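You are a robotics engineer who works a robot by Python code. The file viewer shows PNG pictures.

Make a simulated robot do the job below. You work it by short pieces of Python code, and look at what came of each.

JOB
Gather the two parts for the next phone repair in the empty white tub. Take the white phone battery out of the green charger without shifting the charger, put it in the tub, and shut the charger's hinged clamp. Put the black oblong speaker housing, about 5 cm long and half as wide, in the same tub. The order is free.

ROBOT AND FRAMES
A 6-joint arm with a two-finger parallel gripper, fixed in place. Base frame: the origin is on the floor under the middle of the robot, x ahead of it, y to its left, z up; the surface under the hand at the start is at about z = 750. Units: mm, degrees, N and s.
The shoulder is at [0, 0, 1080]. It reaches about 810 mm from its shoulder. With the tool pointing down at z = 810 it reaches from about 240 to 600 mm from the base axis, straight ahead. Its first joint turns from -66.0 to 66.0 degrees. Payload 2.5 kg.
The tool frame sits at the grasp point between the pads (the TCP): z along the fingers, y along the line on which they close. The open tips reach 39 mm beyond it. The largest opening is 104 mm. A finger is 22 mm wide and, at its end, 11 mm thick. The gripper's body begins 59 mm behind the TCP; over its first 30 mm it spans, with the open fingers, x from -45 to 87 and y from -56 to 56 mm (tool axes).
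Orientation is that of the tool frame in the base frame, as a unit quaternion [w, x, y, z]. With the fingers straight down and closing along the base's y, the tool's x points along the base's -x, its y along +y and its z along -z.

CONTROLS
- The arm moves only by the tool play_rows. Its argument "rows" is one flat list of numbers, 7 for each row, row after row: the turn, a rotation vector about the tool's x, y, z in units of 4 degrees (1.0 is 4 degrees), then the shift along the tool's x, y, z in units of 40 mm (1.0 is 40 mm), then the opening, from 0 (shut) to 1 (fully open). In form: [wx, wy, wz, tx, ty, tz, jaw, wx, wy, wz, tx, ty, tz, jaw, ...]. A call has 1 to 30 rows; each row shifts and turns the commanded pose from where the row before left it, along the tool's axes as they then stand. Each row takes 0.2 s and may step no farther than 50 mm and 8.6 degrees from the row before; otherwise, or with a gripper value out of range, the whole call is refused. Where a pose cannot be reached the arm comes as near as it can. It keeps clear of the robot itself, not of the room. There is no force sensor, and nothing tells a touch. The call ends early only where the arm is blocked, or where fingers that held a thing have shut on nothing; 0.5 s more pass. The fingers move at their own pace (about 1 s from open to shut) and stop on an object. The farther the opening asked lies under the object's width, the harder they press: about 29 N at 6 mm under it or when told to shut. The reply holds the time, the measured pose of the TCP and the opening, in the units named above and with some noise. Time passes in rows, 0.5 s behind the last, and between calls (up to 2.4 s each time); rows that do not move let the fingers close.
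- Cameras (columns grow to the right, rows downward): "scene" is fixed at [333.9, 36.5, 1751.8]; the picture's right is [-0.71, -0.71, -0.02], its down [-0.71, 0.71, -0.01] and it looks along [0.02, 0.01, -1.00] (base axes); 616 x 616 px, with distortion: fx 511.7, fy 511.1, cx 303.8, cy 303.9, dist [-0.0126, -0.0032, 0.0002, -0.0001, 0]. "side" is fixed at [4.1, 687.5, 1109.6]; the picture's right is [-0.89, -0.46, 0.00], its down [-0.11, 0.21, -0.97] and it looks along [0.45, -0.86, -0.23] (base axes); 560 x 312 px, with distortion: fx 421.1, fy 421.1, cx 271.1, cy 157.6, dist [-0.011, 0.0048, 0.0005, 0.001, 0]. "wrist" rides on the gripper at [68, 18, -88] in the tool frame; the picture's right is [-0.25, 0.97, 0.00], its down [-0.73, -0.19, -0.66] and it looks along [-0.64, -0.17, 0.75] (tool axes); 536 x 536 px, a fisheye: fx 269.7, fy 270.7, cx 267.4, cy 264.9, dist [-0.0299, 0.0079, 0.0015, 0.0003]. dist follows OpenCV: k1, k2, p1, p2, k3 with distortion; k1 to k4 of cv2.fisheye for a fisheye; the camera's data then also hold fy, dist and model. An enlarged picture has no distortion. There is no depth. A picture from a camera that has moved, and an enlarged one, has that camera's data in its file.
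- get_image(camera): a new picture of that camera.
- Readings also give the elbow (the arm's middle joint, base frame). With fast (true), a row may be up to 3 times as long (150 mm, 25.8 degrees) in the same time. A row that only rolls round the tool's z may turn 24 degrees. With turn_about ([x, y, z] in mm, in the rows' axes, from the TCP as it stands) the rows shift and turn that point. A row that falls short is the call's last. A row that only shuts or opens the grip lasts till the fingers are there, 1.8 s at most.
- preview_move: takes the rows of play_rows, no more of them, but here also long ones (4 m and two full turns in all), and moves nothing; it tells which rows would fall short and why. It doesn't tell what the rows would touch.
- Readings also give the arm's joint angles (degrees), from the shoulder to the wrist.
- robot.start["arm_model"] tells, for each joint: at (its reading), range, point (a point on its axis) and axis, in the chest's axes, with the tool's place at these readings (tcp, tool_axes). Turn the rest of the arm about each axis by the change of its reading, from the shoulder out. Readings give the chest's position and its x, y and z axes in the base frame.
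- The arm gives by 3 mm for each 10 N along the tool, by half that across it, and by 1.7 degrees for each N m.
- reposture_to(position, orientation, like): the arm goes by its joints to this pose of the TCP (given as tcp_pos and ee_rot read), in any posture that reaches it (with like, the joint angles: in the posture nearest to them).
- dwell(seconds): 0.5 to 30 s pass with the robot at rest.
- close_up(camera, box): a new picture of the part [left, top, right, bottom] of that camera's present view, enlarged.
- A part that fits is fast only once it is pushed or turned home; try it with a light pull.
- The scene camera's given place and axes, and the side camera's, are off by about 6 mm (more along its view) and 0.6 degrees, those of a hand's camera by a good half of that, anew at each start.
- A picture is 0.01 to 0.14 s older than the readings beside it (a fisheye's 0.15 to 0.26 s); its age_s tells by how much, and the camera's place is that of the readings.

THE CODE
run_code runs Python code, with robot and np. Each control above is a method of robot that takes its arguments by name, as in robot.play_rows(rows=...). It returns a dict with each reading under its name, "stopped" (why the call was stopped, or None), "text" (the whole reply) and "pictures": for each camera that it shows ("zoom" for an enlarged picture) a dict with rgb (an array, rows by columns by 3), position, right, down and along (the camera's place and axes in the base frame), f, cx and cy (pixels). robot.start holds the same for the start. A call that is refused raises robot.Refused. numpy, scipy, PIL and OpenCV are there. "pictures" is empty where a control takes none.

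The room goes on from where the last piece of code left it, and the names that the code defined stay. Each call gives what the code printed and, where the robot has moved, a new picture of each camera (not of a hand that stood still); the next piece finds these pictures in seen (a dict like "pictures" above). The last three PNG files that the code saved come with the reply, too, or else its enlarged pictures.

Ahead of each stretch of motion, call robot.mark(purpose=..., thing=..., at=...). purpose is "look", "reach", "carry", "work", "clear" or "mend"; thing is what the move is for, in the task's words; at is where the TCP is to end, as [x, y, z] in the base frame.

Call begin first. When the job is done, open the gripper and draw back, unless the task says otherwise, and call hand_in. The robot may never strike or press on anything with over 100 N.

Request:
begin()

```text
The code runs in /workdir/runs/start0.
time_s: 0.0
tcp_pos: [306.8, -359.1, 1064.1]
ee_rot: [0.001, 0.001, 1.0, 0.0]
width: 104.0
joint angles: [49.5, 34.4, 0.0, 75.1, -24.0, 83.7, -73.6]
elbow: [138.6, -159.0, 1337.9]
chest position: [-0.2, 0.6, 1079.3]
chest axes: [[1.0, 0.0002, 0.0], [-0.0002, 1.0, 0.0], [0.0, 0.0, 1.0]]
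at 0 s; pictures: scene, wrist, side
```

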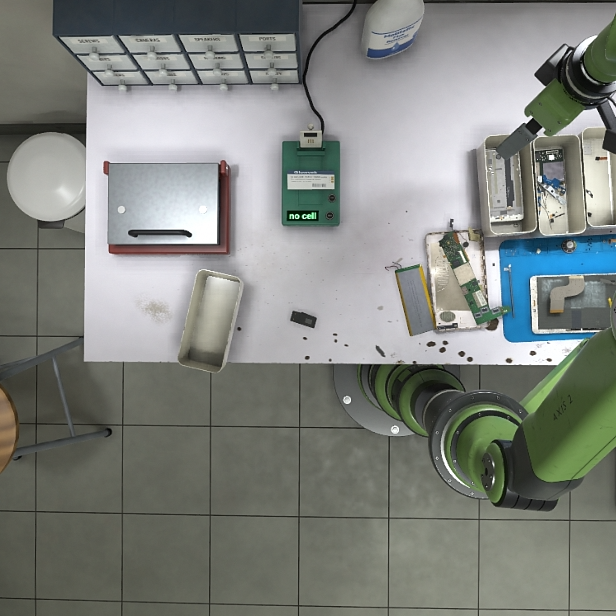

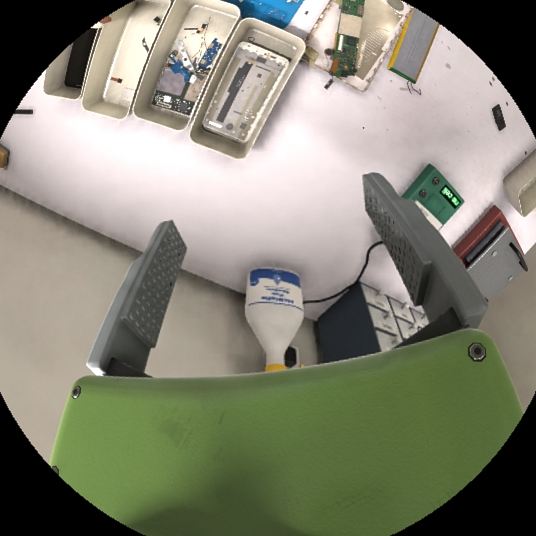

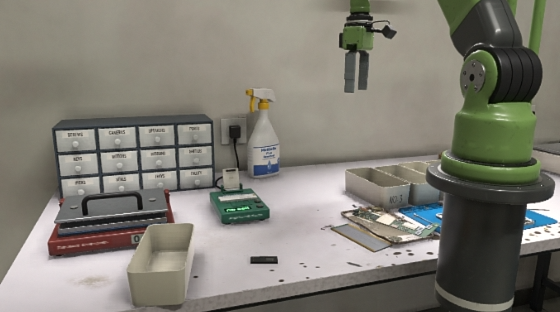

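```python
print(robot.start['arm_model'])
print(robot.start.keys())
for k,v in robot.start['pictures'].items():
    print(k,{a:b for a,b in v.items() if a!='rgb'})
from PIL import Image
def zoom(cam,box,name):
    r=robot.close_up(camera=cam,box=box)
    p=r['pictures']['zoom']
    Image.fromarray(p['rgb']).save(name+'.png')
    print(name,p['rgb'].shape,{a:b for a,b in p.items() if a!='rgb'})
    return p
z1=zoom('scene',[255,115,365,235],'z1')
z2=zoom('side',[195,155,285,230],'z2')
z3=zoom('scene',[270,285,340,355],'z3')
```

```text
{'at': [49.55, 34.37, 0.0, 75.05, -24.03, 83.65, -73.6], 'range': [[-64.0, 64.0], [-84.0, 118.0], [0.0, 0.0], [2.0, 147.0], [-164.0, 164.0], [-164.0, 164.0], [-172.0, 172.0]], 'point': [[0.0, 0.0, -115.0], [0.0, 0.0, 0.0], [36.3, -42.5, 81.7], [135.5, -158.9, 256.9], [194.3, -227.9, 254.0], [306.6, -359.6, 193.0], [306.7, -359.6, 129.0]], 'axis': [[0.0, 0.0, -1.0], [0.7609, 0.6488, 0.0], [0.0, 0.0, 0.0], [0.7609, 0.6488, 0.0], [0.6119, -0.7176, -0.3325], [0.8318, 0.2434, -0.4988], [0.0015, 0.0005, -1.0]], 'slides': [False, False, False, False, False, False, False], 'tcp': [306.9, -359.5, -15.5], 'tool_axes': [[-1.0, 0.0017, -0.0015], [0.0017, 1.0, 0.0005], [0.0015, 0.0005, -1.0]]}
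dict_keys(['stopped', 'text', 'time_s', 'tcp_pos', 'ee_rot', 'width', 'joint angles', 'elbow', 'chest position', 'chest axes', 'pictures', 'arm_model'])
scene {'position': array([ 333.9,   36.5, 1751.8]), 'right': array([-0.7068, -0.7071, -0.0199]), 'down': array([-0.707 ,  0.7071, -0.0126]), 'along': array([ 0.023 ,  0.0052, -0.9997]), 'f': 511.7, 'cx': 303.8, 'cy': 303.9, 'fy': 511.1, 'dist': array([-0.0126, -0.0032,  0.0002, -0.0001,  0.    ]), 'model': 'radial', 'age_s': 0.036}
wrist {'position': array([ 238.4, -341.8, 1151.7]), 'right': array([ 2.552e-01,  9.669e-01, -5.000e-04]), 'down': array([ 0.7291, -0.192 ,  0.657 ]), 'along': array([ 0.6352, -0.1681, -0.7539]), 'f': 269.7, 'cx': 267.4, 'cy': 264.9, 'fy': 270.7, 'dist': array([-0.0299,  0.0079,  0.0015,  0.0003]), 'model': 'fisheye', 'age_s': 0.207}
side {'position': array([   4.1,  687.5, 1109.6]), 'right': array([-0.8875, -0.4609,  0.    ]), 'down': array([-0.1072,  0.2063, -0.9726]), 'along': array([ 0.4483, -0.8631, -0.2325]), 'f': 421.1, 'cx': 271.1, 'cy': 157.6, 'fy': 421.1, 'dist': array([-0.011 ,  0.0048,  0.0005,  0.001 ,  0.    ]), 'model': 'radial', 'age_s': 0.044}
z1 (616, 616, 3) {'position': array([ 333.9,   36.5, 1751.8]), 'right': array([-0.7068, -0.7071, -0.0199]), 'down': array([-0.707 ,  0.7071, -0.0126]), 'along': array([ 0.023 ,  0.0052, -0.9997]), 'f': 2615.4, 'cx': 276.1, 'cy': 968.7, 'age_s': 0.036}
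z2 (312, 560, 3) {'position': array([   4.1,  687.5, 1109.6]), 'right': array([-0.8875, -0.4609,  0.    ]), 'down': array([-0.1072,  0.2063, -0.9726]), 'along': array([ 0.4483, -0.8631, -0.2325]), 'f': 1750.4, 'cx': 409.2, 'cy': 10.6, 'age_s': 0.044}
z3 (616, 616, 3) {'position': array([ 333.9,   36.5, 1751.8]), 'right': array([-0.7068, -0.7071, -0.0199]), 'down': array([-0.707 ,  0.7071, -0.0126]), 'along': array([ 0.023 ,  0.0052, -0.9997]), 'f': 4495.9, 'cx': 297.4, 'cy': 166.4, 'age_s': 0.036}
at 0 s; pictures: z1.png, z2.png, z3.png
```

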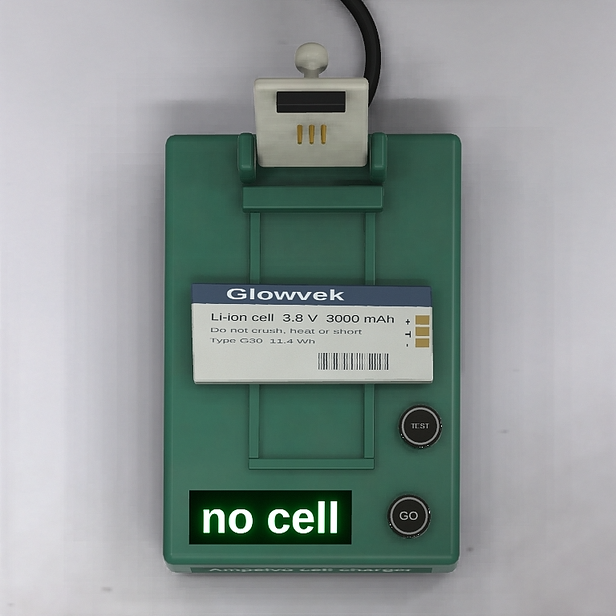

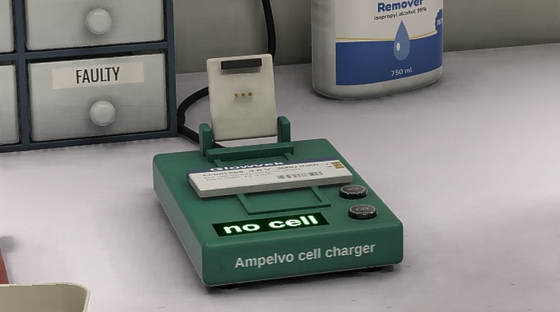

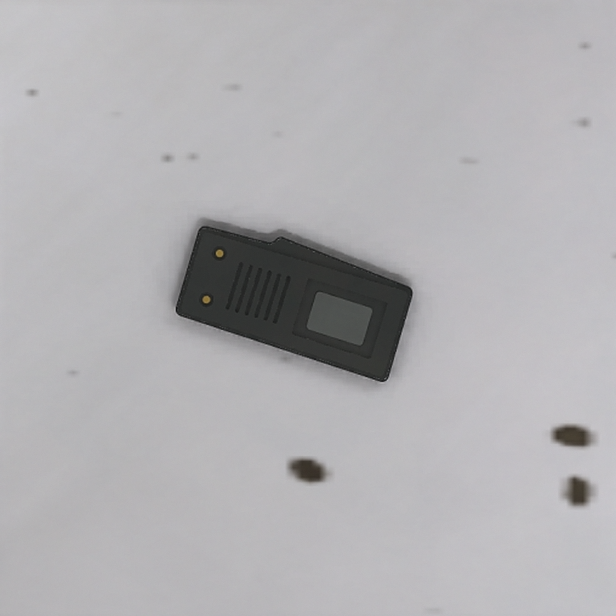

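```python
z4=zoom('side',[210,160,262,200],'z4')
z5=zoom('scene',[288,118,335,165],'z5')
z6=zoom('side',[212,185,272,225],'z6')
```

```text
z4 (312, 560, 3) {'position': array([   4.1,  687.5, 1109.6]), 'right': array([-0.8875, -0.4609,  0.    ]), 'down': array([-0.1072,  0.2063, -0.9726]), 'along': array([ 0.4483, -0.8631, -0.2325]), 'f': 3279.7, 'cx': 553.6, 'cy': -18.8, 'age_s': 0.044}
z5 (616, 616, 3) {'position': array([ 333.9,   36.5, 1751.8]), 'right': array([-0.7068, -0.7071, -0.0199]), 'down': array([-0.707 ,  0.7071, -0.0126]), 'along': array([ 0.023 ,  0.0052, -0.9997]), 'f': 6669.1, 'cx': 207.0, 'cy': 2430.5, 'age_s': 0.036}
z6 (312, 560, 3) {'position': array([   4.1,  687.5, 1109.6]), 'right': array([-0.8875, -0.4609,  0.    ]), 'down': array([-0.1072,  0.2063, -0.9726]), 'along': array([ 0.4483, -0.8631, -0.2325]), 'f': 3286.5, 'cx': 507.3, 'cy': -214.2, 'age_s': 0.044}
at 0 s; pictures: z4.png, z5.png, z6.png
```

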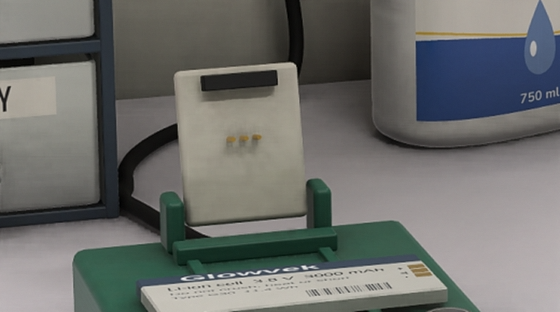

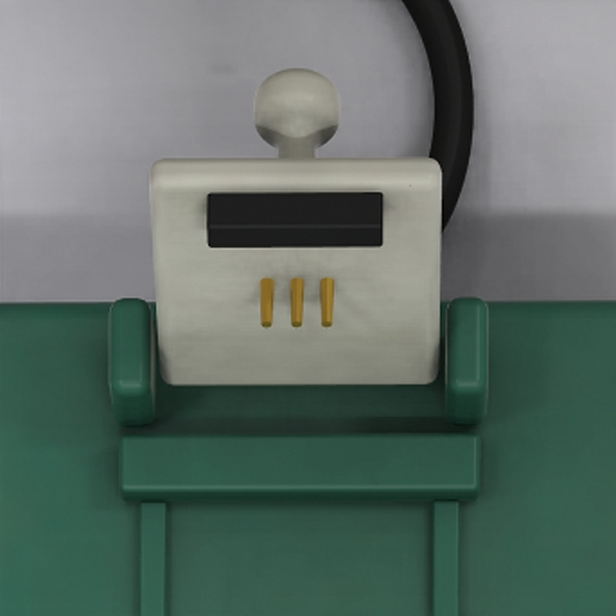

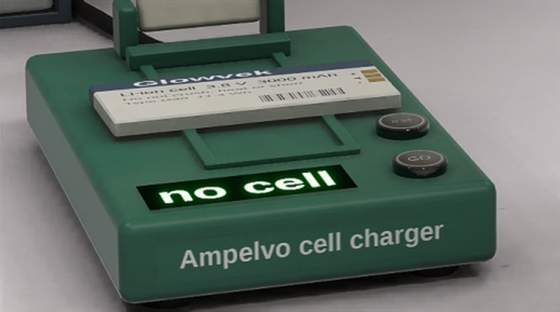

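```python
z7=zoom('side',[110,210,290,312],'z7')
z8=zoom('scene',[150,255,275,380],'z8')
z9=zoom('side',[235,243,295,277],'z9')
```

```text
z7 (312, 560, 3) {'position': array([   4.1,  687.5, 1109.6]), 'right': array([-0.8875, -0.4609,  0.    ]), 'down': array([-0.1072,  0.2063, -0.9726]), 'along': array([ 0.4483, -0.8631, -0.2325]), 'f': 1281.6, 'cx': 497.2, 'cy': -159.5, 'age_s': 0.044}
z8 (616, 616, 3) {'position': array([ 333.9,   36.5, 1751.8]), 'right': array([-0.7068, -0.7071, -0.0199]), 'down': array([-0.707 ,  0.7071, -0.0126]), 'along': array([ 0.023 ,  0.0052, -0.9997]), 'f': 2515.3, 'cx': 757.3, 'cy': 240.8, 'age_s': 0.036}
z9 (312, 560, 3) {'position': array([   4.1,  687.5, 1109.6]), 'right': array([-0.8875, -0.4609,  0.    ]), 'down': array([-0.1072,  0.2063, -0.9726]), 'along': array([ 0.4483, -0.8631, -0.2325]), 'f': 3854.3, 'cx': 336.1, 'cy': -781.6, 'age_s': 0.044}
at 0 s; pictures: z7.png, z8.png, z9.png
```

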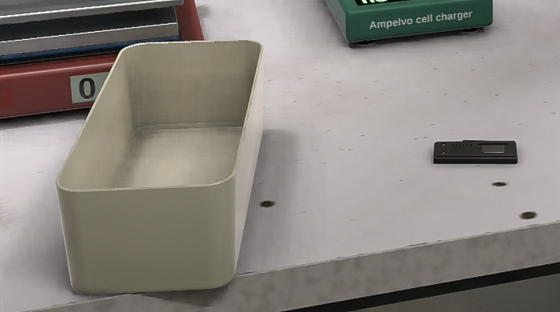

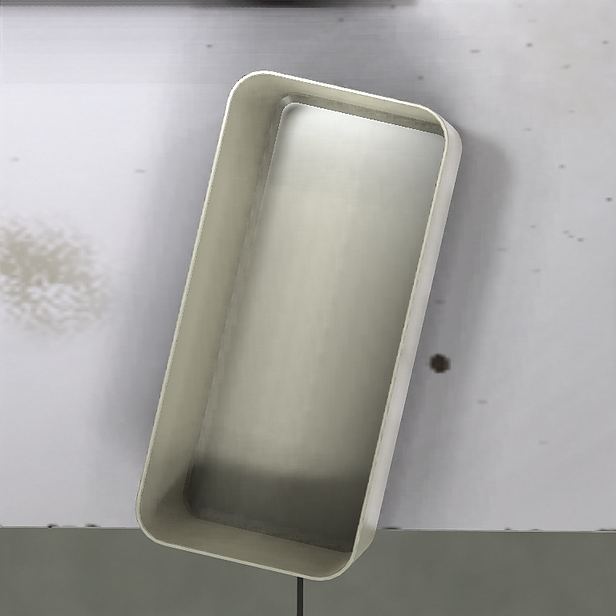

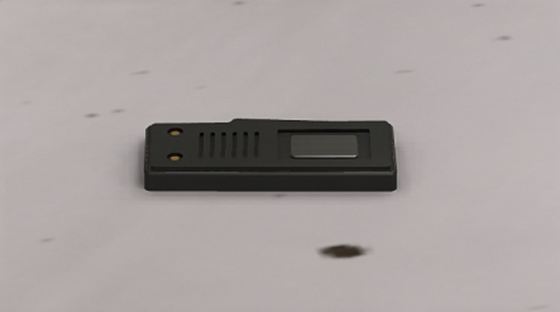

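```python
import cv2
from scipy.spatial.transform import Rotation as Rot
np.set_printoptions(precision=1,suppress=True)
def ray(p,u,v):
    if 'dist' in p and p.get('model'):
        K=np.array([[p['f'],0,p['cx']],[0,p['fy'],p['cy']],[0,0,1]])
        pt=np.array([[[u,v]]],float)
        x,y=(cv2.fisheye.undistortPoints(pt,K,np.array(p['dist'])) if p['model']=='fisheye' else cv2.undistortPoints(pt,K,np.array(p['dist'])))[0,0]
    else:
        x=(u-p['cx'])/p['f']; y=(v-p['cy'])/p['f']
    d=x*np.array(p['right'])+y*np.array(p['down'])+np.array(p['along'])
    return np.array(p['position'],float),d/np.linalg.norm(d)
def onz(p,u,v,z):
    o,d=ray(p,u,v); return o+d*(z-o[2])/d[2]
def tri(*obs):
    A=np.zeros((3,3));b=np.zeros(3);rs=[ray(*o) for o in obs]
    for o,d in rs:
        M=np.eye(3)-np.outer(d,d);A+=M;b+=M@o
    X=np.linalg.solve(A,b)
    return X,np.array([np.linalg.norm(np.cross(X-o,d)) for o,d in rs])
def proj(p,X):
    X=np.array(X,float)-p['position']
    c=np.array([X@p['right'],X@p['down'],X@p['along']])
    if 'dist' in p and p.get('model'):
        K=np.array([[p['f'],0,p['cx']],[0,p['fy'],p['cy']],[0,0,1]])
        f=cv2.fisheye.projectPoints if p['model']=='fisheye' else cv2.projectPoints
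        return f(c.reshape(1,1,3),np.zeros(3),np.zeros(3),K,np.array(p['dist']))[0][0,0]
    return np.array([p['f']*c[0]/c[2]+p['cx'],p['f']*c[1]/c[2]+p['cy']])
pairs={
'bat FL':((z1,194,382),(z6,113,124)),
'bat FR':((z1,433,381),(z6,400,93)),
'bat BL':((z1,191,284),(z6,89,87)),
'bat BR':((z1,432,287),(z6,367,60)),
'test':((z1,420,426),(z6,402,121)),
'go':((z1,409,516),(z6,419,158)),
'disp BL':((z1,189,490),(z6,136,187)),
'disp FL':((z1,189,544),(z6,150,210)),
'disp FR':((z1,352,544),(z6,357,187)),
'clamp TL':((z5,153,175),(z4,175,73)),
'clamp TR':((z5,440,175),(z4,296,65)),
'clamp BL':((z5,163,383),(z4,188,224)),
'clamp BR':((z5,438,383),(z4,306,214)),
'pin mid':((z5,297,324),(z4,245,139)),
'spk dot1':((z3,219,254),(z9,175,132)),
'spk dot2':((z3,206,300),(z9,175,157)),
'spk FR':((z3,386,380),(z9,395,171)),
'stain':((z3,307,470),(z9,343,251)),
'stain2':((z8,439,363),(z7,267,204)),
}
for k,(a,b) in pairs.items():
    X,e=tri(a,b); print(k,X,e)
za=zoom('scene',[376,100,616,360],'za')
zb=zoom('wrist',[0,0,260,200],'zb')
```

```text
bat FL [535.9 -89.1 781.8] [4.2 4.2]
bat FR [ 472.8 -152.   782.6] [4. 4.]
bat BL [ 562.3 -114.4  781.7] [3.8 3.8]
bat BR [ 498.2 -176.5  782.3] [4.3 4.3]
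test [ 464.5 -137.6  779.4] [3.6 3.6]
go [ 443.7 -110.8  779.6] [3.7 3.7]
disp BL [509.2 -60.2 775.9] [3.6 3.6]
disp FL [494.9 -45.8 776.3] [3.6 3.6]
disp FR [451.9 -88.8 776.5] [3.8 3.8]
clamp TL [ 584.9 -172.3  832.2] [4.1 4.1]
clamp TR [ 556.5 -200.5  831.8] [3.8 3.8]
clamp BL [ 575.  -162.7  785. ] [4. 4.]
clamp BR [ 546.9 -190.7  784.7] [4.4 4.4]
pin mid [ 560.9 -176.2  812.1] [4.1 4.1]
spk dot1 [358.2  69.4 750.3] [3.1 3.1]
spk dot2 [353.   78.6 750.3] [3. 3.]
spk FR [312.1  62.8 749.8] [3. 3.]
stain [310.   89.5 745.8] [2.8 2.8]
stain2 [415.3 168.5 744.9] [3.1 3.1]
za (616, 616, 3) {'position': array([ 333.9,   36.5, 1751.8]), 'right': array([-0.7, -0.7, -0. ]), 'down': array([-0.7,  0.7, -0. ]), 'along': array([ 0.,  0., -1.]), 'f': 1201.7, 'cx': -130.5, 'cy': 483.3, 'age_s': 0.036}
zb (536, 536, 3) {'position': array([ 238.4, -341.8, 1151.7]), 'right': array([ 0.3,  1. , -0. ]), 'down': array([ 0.7, -0.2,  0.7]), 'along': array([ 0.6, -0.2, -0.8]), 'f': 253.2, 'cx': 542.9, 'cy': 542.9, 'age_s': 0.207}
at 0 s; pictures: za.png, zb.png
```

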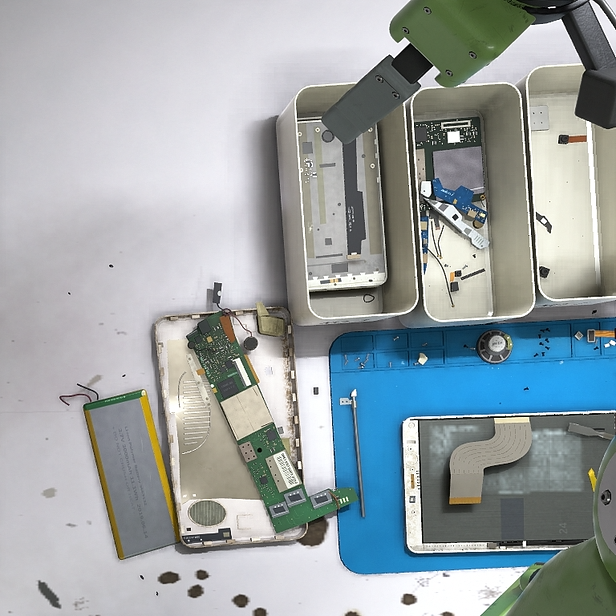

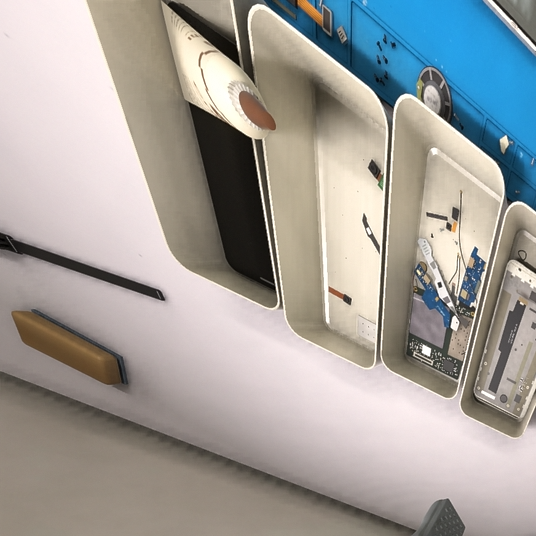

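```python
g1=zoom('side',[320,10,405,100],'g1')
g2=zoom('scene',[490,60,616,186],'g2')
g3=zoom('wrist',[385,145,480,240],'g3')
```

```text
g1 (312, 560, 3) {'position': array([   4.1,  687.5, 1109.6]), 'right': array([-0.9, -0.5,  0. ]), 'down': array([-0.1,  0.2, -1. ]), 'along': array([ 0.4, -0.9, -0.2]), 'f': 1453.3, 'cx': -35.8, 'cy': 510.5, 'age_s': 0.044}
g2 (616, 616, 3) {'position': array([ 333.9,   36.5, 1751.8]), 'right': array([-0.7, -0.7, -0. ]), 'down': array([-0.7,  0.7, -0. ]), 'along': array([ 0.,  0., -1.]), 'f': 2455.2, 'cx': -896.1, 'cy': 1183.2, 'age_s': 0.036}
g3 (536, 536, 3) {'position': array([ 238.4, -341.8, 1151.7]), 'right': array([ 0.3,  1. , -0. ]), 'down': array([ 0.7, -0.2,  0.7]), 'along': array([ 0.6, -0.2, -0.8]), 'f': 790.8, 'cx': -372.1, 'cy': 562.2, 'age_s': 0.207}
at 0 s; pictures: g1.png, g2.png, g3.png
```

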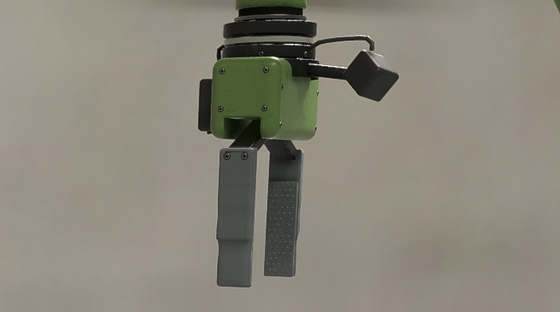

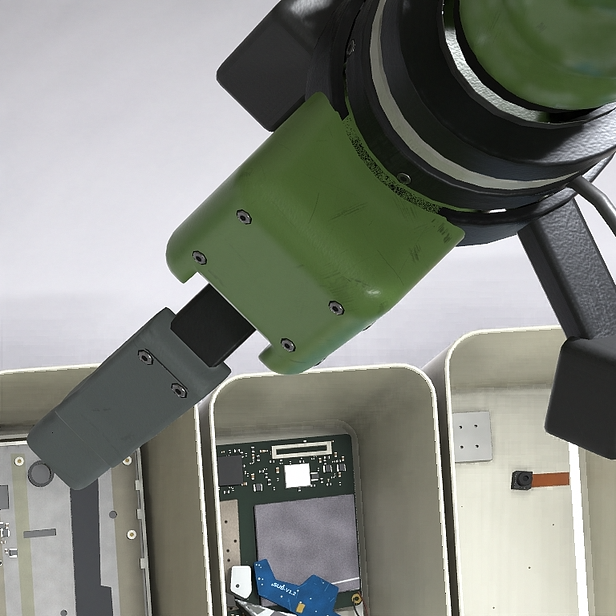

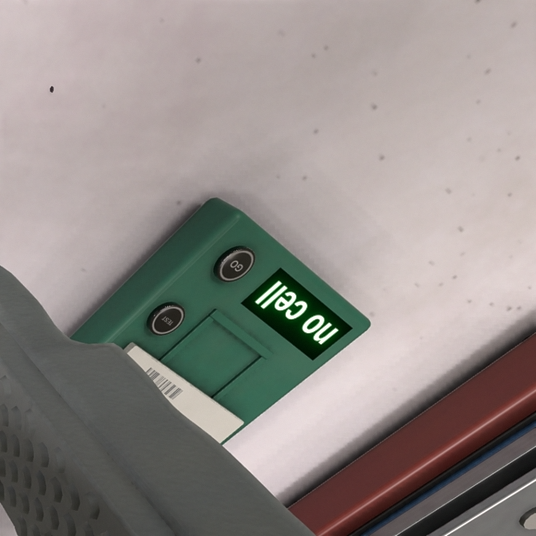

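```python
f1=zoom('wrist',[135,205,215,285],'f1')
f2=zoom('wrist',[340,160,420,240],'f2')
g4=zoom('side',[335,40,385,98],'g4')
def q2R(q): return Rot.from_quat([q[1],q[2],q[3],q[0]]).as_matrix()
def Rdown(az):
    a=np.radians(az);x=np.array([np.cos(a),np.sin(a),0]);z=np.array([0,0,-1.]);return np.column_stack([x,np.cross(z,x),z])
from scipy.spatial.transform import Slerp
from scipy.interpolate import CubicSpline
cmd={'p':np.array([306.9,-359.3,1064.0]),'R':q2R(robot.start['ee_rot']),'w':104.}
def rows_from(poses,c=None):
    c=c or cmd;p,R=c['p'],c['R'];rows=[]
    for P,Q,w in poses:
        rows+=list(Rot.from_matrix(R.T@Q).as_rotvec(degrees=True)/4)+list(R.T@(P-p)/40)+[float(np.clip(w/104,0,1))]
        p,R=P,Q
    return [float(x) for x in rows]
def ease(n,a=0.3):
    t=np.linspace(0,1,2001);v=np.minimum(1,np.minimum(t,1-t)/a);v=np.sin(v*np.pi/2);s=np.cumsum(v);s/=s[-1]
    return np.interp(np.arange(1,n+1)/n,t,s)
def line(P,Q=None,w=None,n=None,c=None):
    c=c or cmd;P=np.array(P,float);Q=c['R'] if Q is None else Q;w=c['w'] if w is None else w
    sl=Slerp([0,1],Rot.from_matrix([c['R'],Q]))
    return [(c['p']+(P-c['p'])*s,sl(min(s,1)).as_matrix(),w) for s in ease(n)]
def play(poses):
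    r=robot.play_rows(rows=rows_from(poses))
    cmd.update(p=poses[-1][0].copy(),R=poses[-1][1].copy(),w=poses[-1][2])
    print(r['text']);print('stopped',r['stopped'],'cmd',cmd['p'],'err',np.array(r['tcp_pos'])-cmd['p'],'rot err',Rot.from_matrix(cmd['R'].T@q2R(r['ee_rot'])).as_rotvec(degrees=True))
    return r
print(onz(g3,236,266,780),onz(g3,167,321,780),tri((g3,236,266),(z1,409,516)),tri((g3,236,266),(z6,419,158)))
ps=line([517,-133,895],Rdown(225),56,n=12)
print(robot.preview_move(rows=rows_from(ps))['text'])
for az in (122.5,302.5):
    ps2=ps+[(np.array([517,-133,825.]),Rdown(225),56),(np.array([517,-133,890.]),Rdown(225),56),(np.array([450,190,890.]),Rdown(az),56),(np.array([450,190,800.]),Rdown(az),56)]
    print(az,robot.preview_move(rows=rows_from(ps2))['text'])
```

```text
f1 (536, 536, 3) {'position': array([ 238.4, -341.8, 1151.7]), 'right': array([ 0.3,  1. , -0. ]), 'down': array([ 0.7, -0.2,  0.7]), 'along': array([ 0.6, -0.2, -0.8]), 'f': 1519.9, 'cx': 835.6, 'cy': 394.1, 'age_s': 0.207}
f2 (536, 536, 3) {'position': array([ 238.4, -341.8, 1151.7]), 'right': array([ 0.3,  1. , -0. ]), 'down': array([ 0.7, -0.2,  0.7]), 'along': array([ 0.6, -0.2, -0.8]), 'f': 1308.2, 'cx': -363.1, 'cy': 637.8, 'age_s': 0.207}
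g4 (312, 560, 3) {'position': array([   4.1,  687.5, 1109.6]), 'right': array([-0.9, -0.5,  0. ]), 'down': array([-0.1,  0.2, -1. ]), 'along': array([ 0.4, -0.9, -0.2]), 'f': 2256.5, 'cx': -196.7, 'cy': 631.1, 'age_s': 0.044}
[ 445.9 -101.3  780. ] [ 466.9 -127.8  780. ] (array([ 438.6, -110.2,  793.6]), array([0.4, 0.4])) (array([ 444. , -103.1,  782.4]), array([0.4, 0.4]))
every row is in reach
122.5 every row is in reach
302.5 every row is in reach
at 0 s; pictures: scene, wrist, side, f1.png, f2.png, g4.png
```

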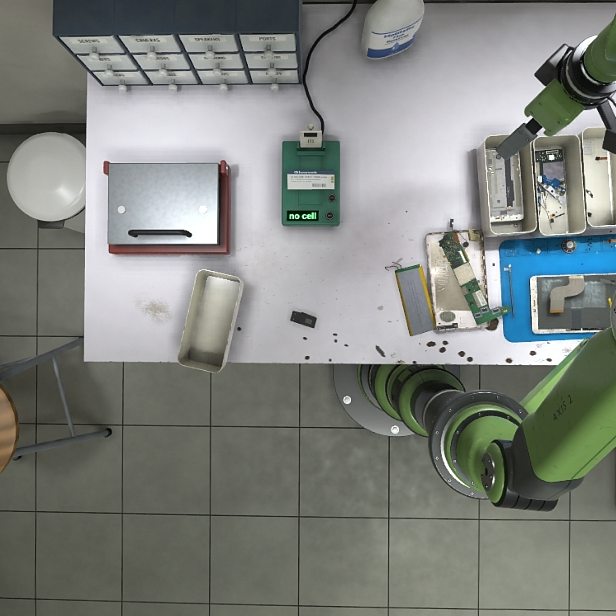

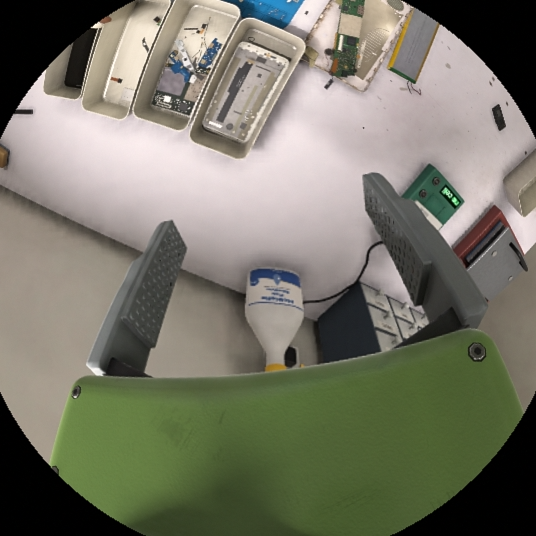

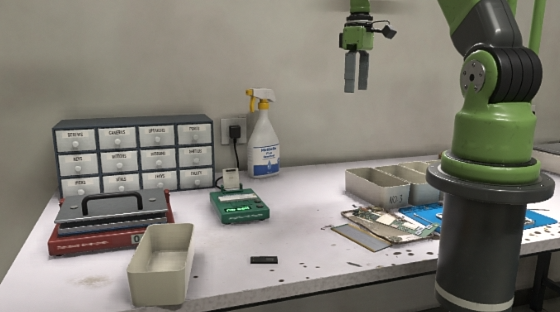

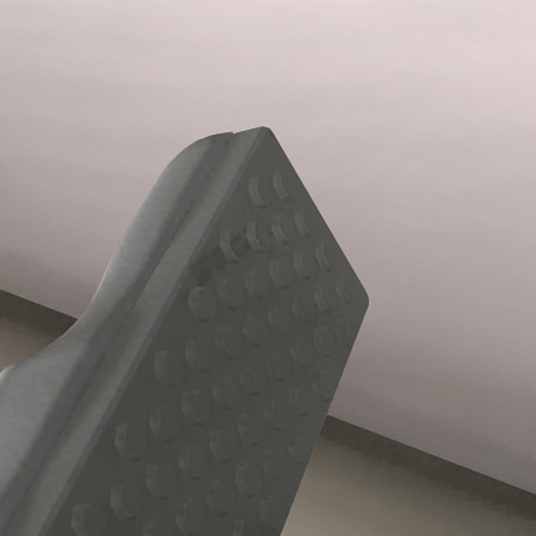

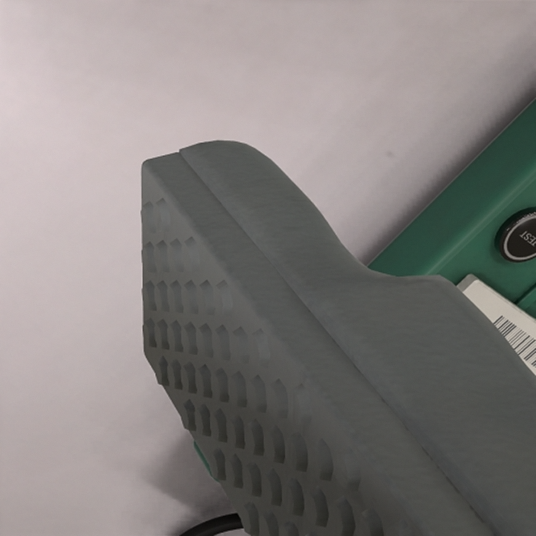

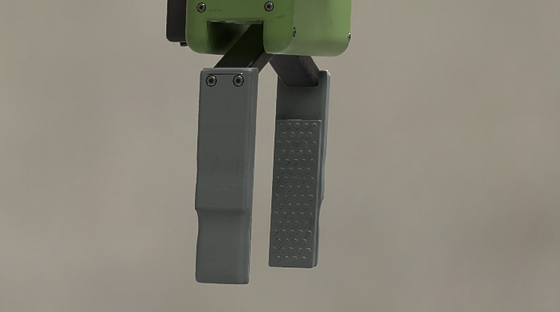

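```python
S0=dict(p=np.array(robot.start['tcp_pos']),R=q2R(robot.start['ee_rot']))
def tool_on_y(p,S,u,v,y):
    o,d=ray(p,u,v);o=S['R'].T@(o-S['p']);d=S['R'].T@d
    return o+d*(y-o[1])/d[1]
print(S0['R'].T@(f1['position']-S0['p']))
for p,u,v,y in ((f1,267,125,-52),(f1,371,302,-52),(f2,141,161,52),(f2,144,353,52)):
    print(tool_on_y(p,S0,u,v,y))
for t in ([11,-52,39],[-11,-52,39],[11,63,39],[-11,63,39]):
    X=S0['p']+S0['R']@np.array(t);print(t,proj(g4,X),proj(g2,X))
am=robot.start['arm_model'];ch=np.array(robot.start['chest position'])
def fk(q):
    p=np.array(am['tcp'],float);R=np.array(am['tool_axes']).T
    for i in range(6,-1,-1):
        ax=np.array(am['axis'][i]);
        if not ax.any(): continue
        M=Rot.from_rotvec(ax/np.linalg.norm(ax)*np.radians(q[i]-am['at'][i])).as_matrix();o=np.array(am['point'][i])
        p=o+M@(p-o);R=M@R
    return p+ch,R
from scipy.optimize import least_squares
def ik(P,Q,q0):
    def f(q):
        p,R=fk(q);return np.r_[p-P,5*Rot.from_matrix(Q.T@R).as_rotvec(degrees=True),q[2]]
    s=least_squares(f,q0);return s.x,s.cost
q=np.array(am['at'])
for P,az in (([517,-133,895],225),([517,-133,830],225),([450,190,890],302.5),([450,190,810],302.5),([335,66,810],207),([450,190,810],212),([580,-200,870],225)):
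    q,c=ik(np.array(P),Rdown(az),q);print(P,az,q,round(c,3))
for nm,a,b in (('tub BL',(z8,243,78),(z7,127,46)),('tub BR',(z8,440,116),(z7,259,42)),('tub FL',(z8,143,534),(z7,61,188)),('tub FR',(z8,343,574),(z7,226,182))):
    print(nm,tri(a,b))
```

```text
[ 68.3  17.2 -87.7]
[ 11.  -52.   33.9]
[-10.3 -52.   34.1]
[ 9.4 52.  38.1]
[-11.7  52.   37.6]
[11, -52, 39] [311.6 270.2] [318.7 231.5]
[-11, -52, 39] [267.4 268.5] [265.3 179.2]
[11, 63, 39] [241.9 287.9] [ 41.4 507.5]
[-11, 63, 39] [194.  285.9] [-11.8 455.1]
[517, -133, 895] 225 [ 14.5  58.1  -0.   65.7 -18.   66.  -77.5] 0.0
[517, -133, 830] 225 [ 14.5  65.2   0.   65.3 -15.5  57.9 -74.9] 0.0
[450, 190, 890] 302.5 [ -22.8   51.2    0.    82.5  -14.3   54.1 -114. ] 0.0
[450, 190, 810] 302.5 [ -22.8   61.    -0.    81.4  -11.4   43.8 -111. ] 0.0
[335, 66, 810] 207 [-11.   48.2  -0.  121.   -3.1  12.4 -19.1] 0.0
[450, 190, 810] 212 [-22.8  61.    0.   81.4 -11.4  43.8 -20.5] 0.0
[580, -200, 870] 225 [ 19.1  85.3   0.   10.5 -30.8  99.9 -94.8] 43.028
tub BL (array([540.4, 138.2, 803.9]), array([4.1, 4.1]))
tub BR (array([476. ,  94.3, 803.1]), array([2.3, 2.3]))
tub FL (array([444.1, 286.4, 804.3]), array([3.4, 3.4]))
tub FR (array([380. , 243.1, 802.9]), array([3.1, 3.1]))
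at 0 s; pictures: none, as the robot has not moved
```

```python
robot.mark(purpose='reach',thing='white phone battery',at=[517,-129,835])
r=play(line([516,-129,890],Rdown(225),52,n=13))
S1=dict(p=np.array(r['tcp_pos']),R=q2R(r['ee_rot']),w=r['width'])
```

```text
time_s: 3.0
tcp_pos: [515.9, -128.4, 890.8]
ee_rot: [0.0, -0.383, 0.924, 0.0]
width: 51.9
joint angles: [14.1, 58.0, 0.0, 67.0, -17.4, 64.6, -76.8]
elbow: [283.0, -76.1, 1232.7]
joints allow a turn about the tool's z of: [250.0, -90.0]
chest position: [-0.2, 0.6, 1079.3]
chest axes: [[1.0, 0.0, 0.0], [0.0, 1.0, 0.0], [0.0, 0.0, 1.0]]
stopped None cmd [ 516. -129.  890.] err [-0.1  0.6  0.8] rot err [ 0.  0. -0.]
at 3 s; pictures: scene, wrist, side
```

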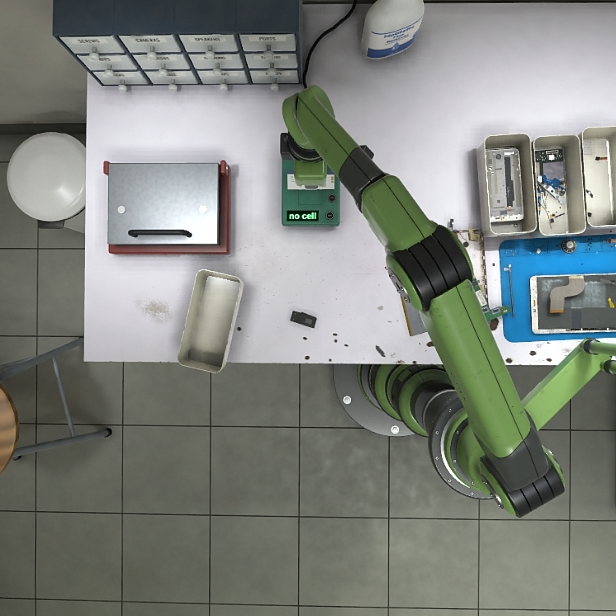

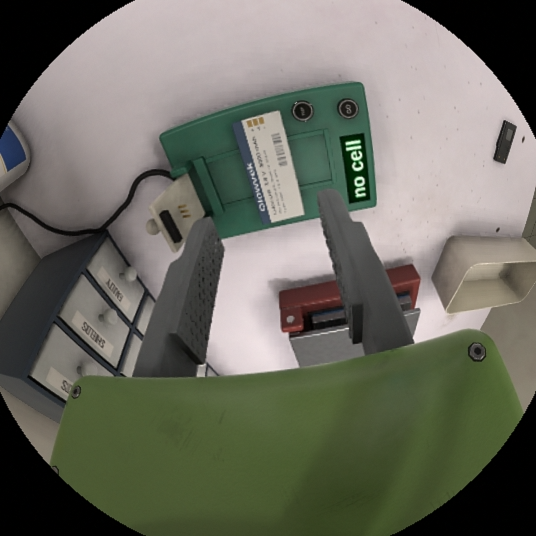

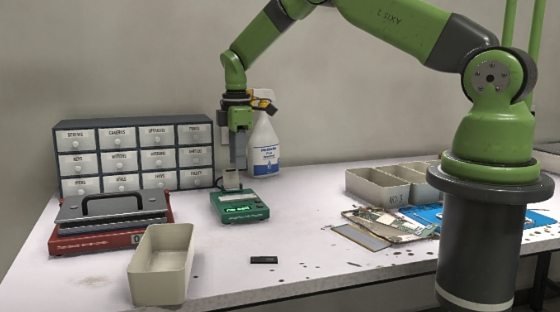

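```python
w1=zoom('wrist',[215,75,385,245],'w1')
w2=zoom('wrist',[135,150,245,260],'w2')
s1=zoom('side',[205,125,275,205],'s1')
```

```text
w1 (536, 536, 3) {'position': array([ 455. , -164.4,  979.9]), 'right': array([-0.5,  0.9,  0. ]), 'down': array([0.7, 0.4, 0.7]), 'along': array([ 0.6,  0.3, -0.8]), 'f': 613.9, 'cx': 161.5, 'cy': 581.4, 'age_s': 0.211}
w2 (536, 536, 3) {'position': array([ 455. , -164.4,  979.9]), 'right': array([-0.5,  0.9,  0. ]), 'down': array([0.7, 0.4, 0.7]), 'along': array([ 0.6,  0.3, -0.8]), 'f': 1072.6, 'cx': 624.9, 'cy': 547.7, 'age_s': 0.211}
s1 (312, 560, 3) {'position': array([   4.1,  687.5, 1109.6]), 'right': array([-0.9, -0.5,  0. ]), 'down': array([-0.1,  0.2, -1. ]), 'along': array([ 0.4, -0.9, -0.2]), 'f': 1639.8, 'cx': 401.1, 'cy': 127.1, 'age_s': 0.014}
at 3 s; pictures: w1.png, w2.png, s1.png
```

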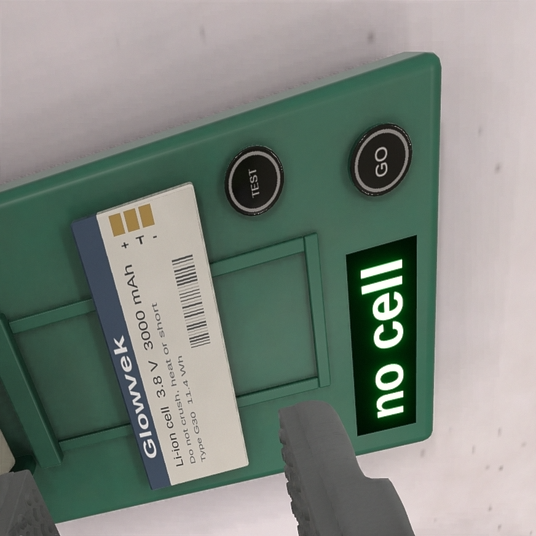

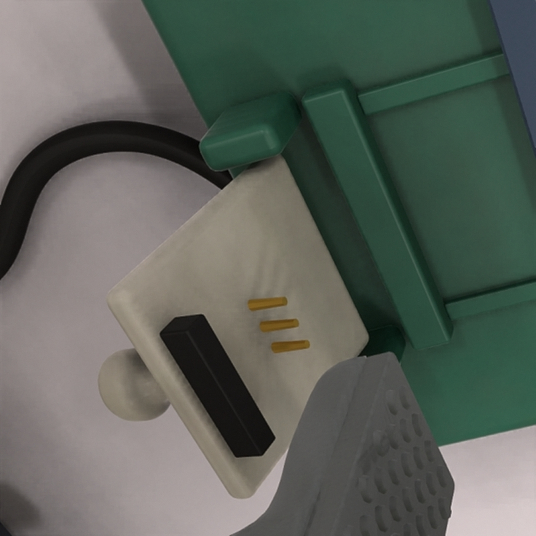

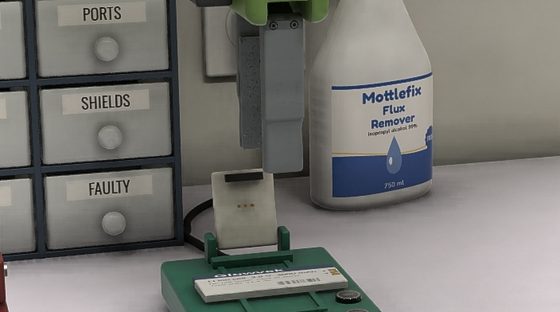

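```python
w3=zoom('wrist',[180,200,250,270],'w3')
w4=zoom('wrist',[295,175,365,245],'w4')
w5=zoom('wrist',[470,105,536,171],'w5')
```

```text
w3 (536, 536, 3) {'position': array([ 455. , -164.4,  979.9]), 'right': array([-0.5,  0.9,  0. ]), 'down': array([0.7, 0.4, 0.7]), 'along': array([ 0.6,  0.3, -0.8]), 'f': 1911.8, 'cx': 659.0, 'cy': 492.5, 'age_s': 0.211}
w4 (536, 536, 3) {'position': array([ 455. , -164.4,  979.9]), 'right': array([-0.5,  0.9,  0. ]), 'down': array([0.7, 0.4, 0.7]), 'along': array([ 0.6,  0.3, -0.8]), 'f': 1819.3, 'cx': -187.2, 'cy': 666.4, 'age_s': 0.211}
w5 (536, 536, 3) {'position': array([ 455. , -164.4,  979.9]), 'right': array([-0.5,  0.9,  0. ]), 'down': array([0.7, 0.4, 0.7]), 'along': array([ 0.6,  0.3, -0.8]), 'f': 319.9, 'cx': -150.3, 'cy': 685.9, 'age_s': 0.211}
at 3 s; pictures: w3.png, w4.png, w5.png
```

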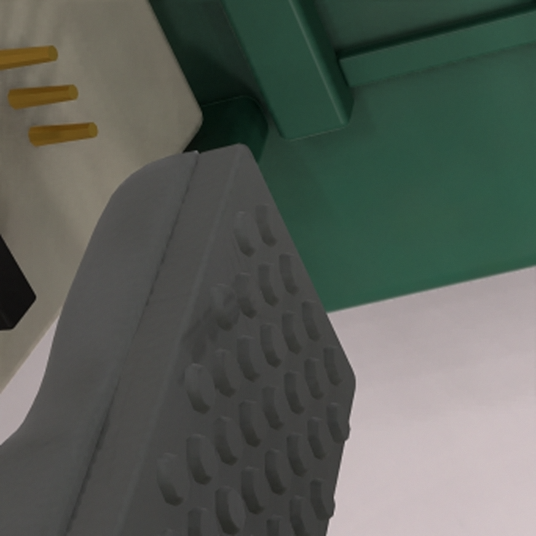

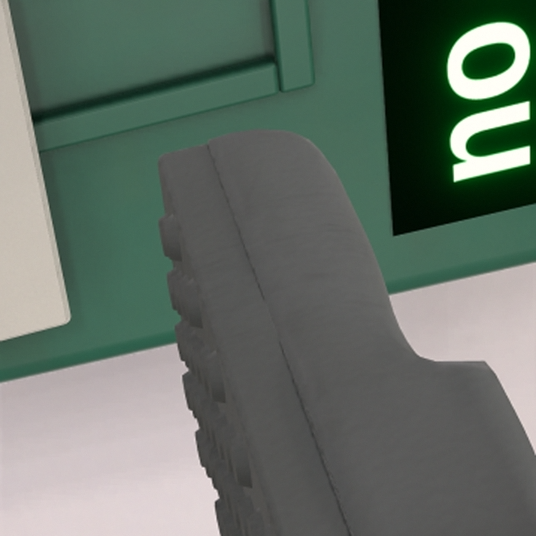

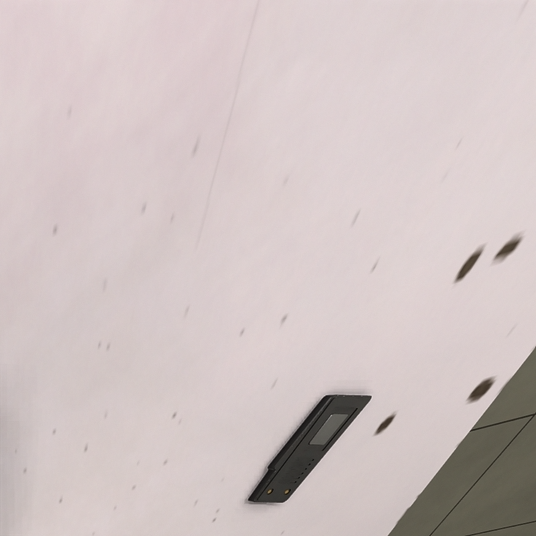

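```python
s2=zoom('side',[215,124,262,173],'s2')
s3=zoom('side',[212,92,266,141],'s3')
c1=zoom('scene',[275,135,345,205],'c1')
```

```text
s2 (312, 560, 3) {'position': array([   4.1,  687.5, 1109.6]), 'right': array([-0.9, -0.5,  0. ]), 'down': array([-0.1,  0.2, -1. ]), 'along': array([ 0.4, -0.9, -0.2]), 'f': 2675.8, 'cx': 487.2, 'cy': 213.7, 'age_s': 0.014}
s3 (312, 560, 3) {'position': array([   4.1,  687.5, 1109.6]), 'right': array([-0.9, -0.5,  0. ]), 'down': array([-0.1,  0.2, -1. ]), 'along': array([ 0.4, -0.9, -0.2]), 'f': 2675.8, 'cx': 484.2, 'cy': 417.0, 'age_s': 0.014}
c1 (616, 616, 3) {'position': array([ 333.9,   36.5, 1751.8]), 'right': array([-0.7, -0.7, -0. ]), 'down': array([-0.7,  0.7, -0. ]), 'along': array([ 0.,  0., -1.]), 'f': 4485.3, 'cx': 253.1, 'cy': 1484.4, 'age_s': 0.039}
at 3 s; pictures: s2.png, s3.png, c1.png
```

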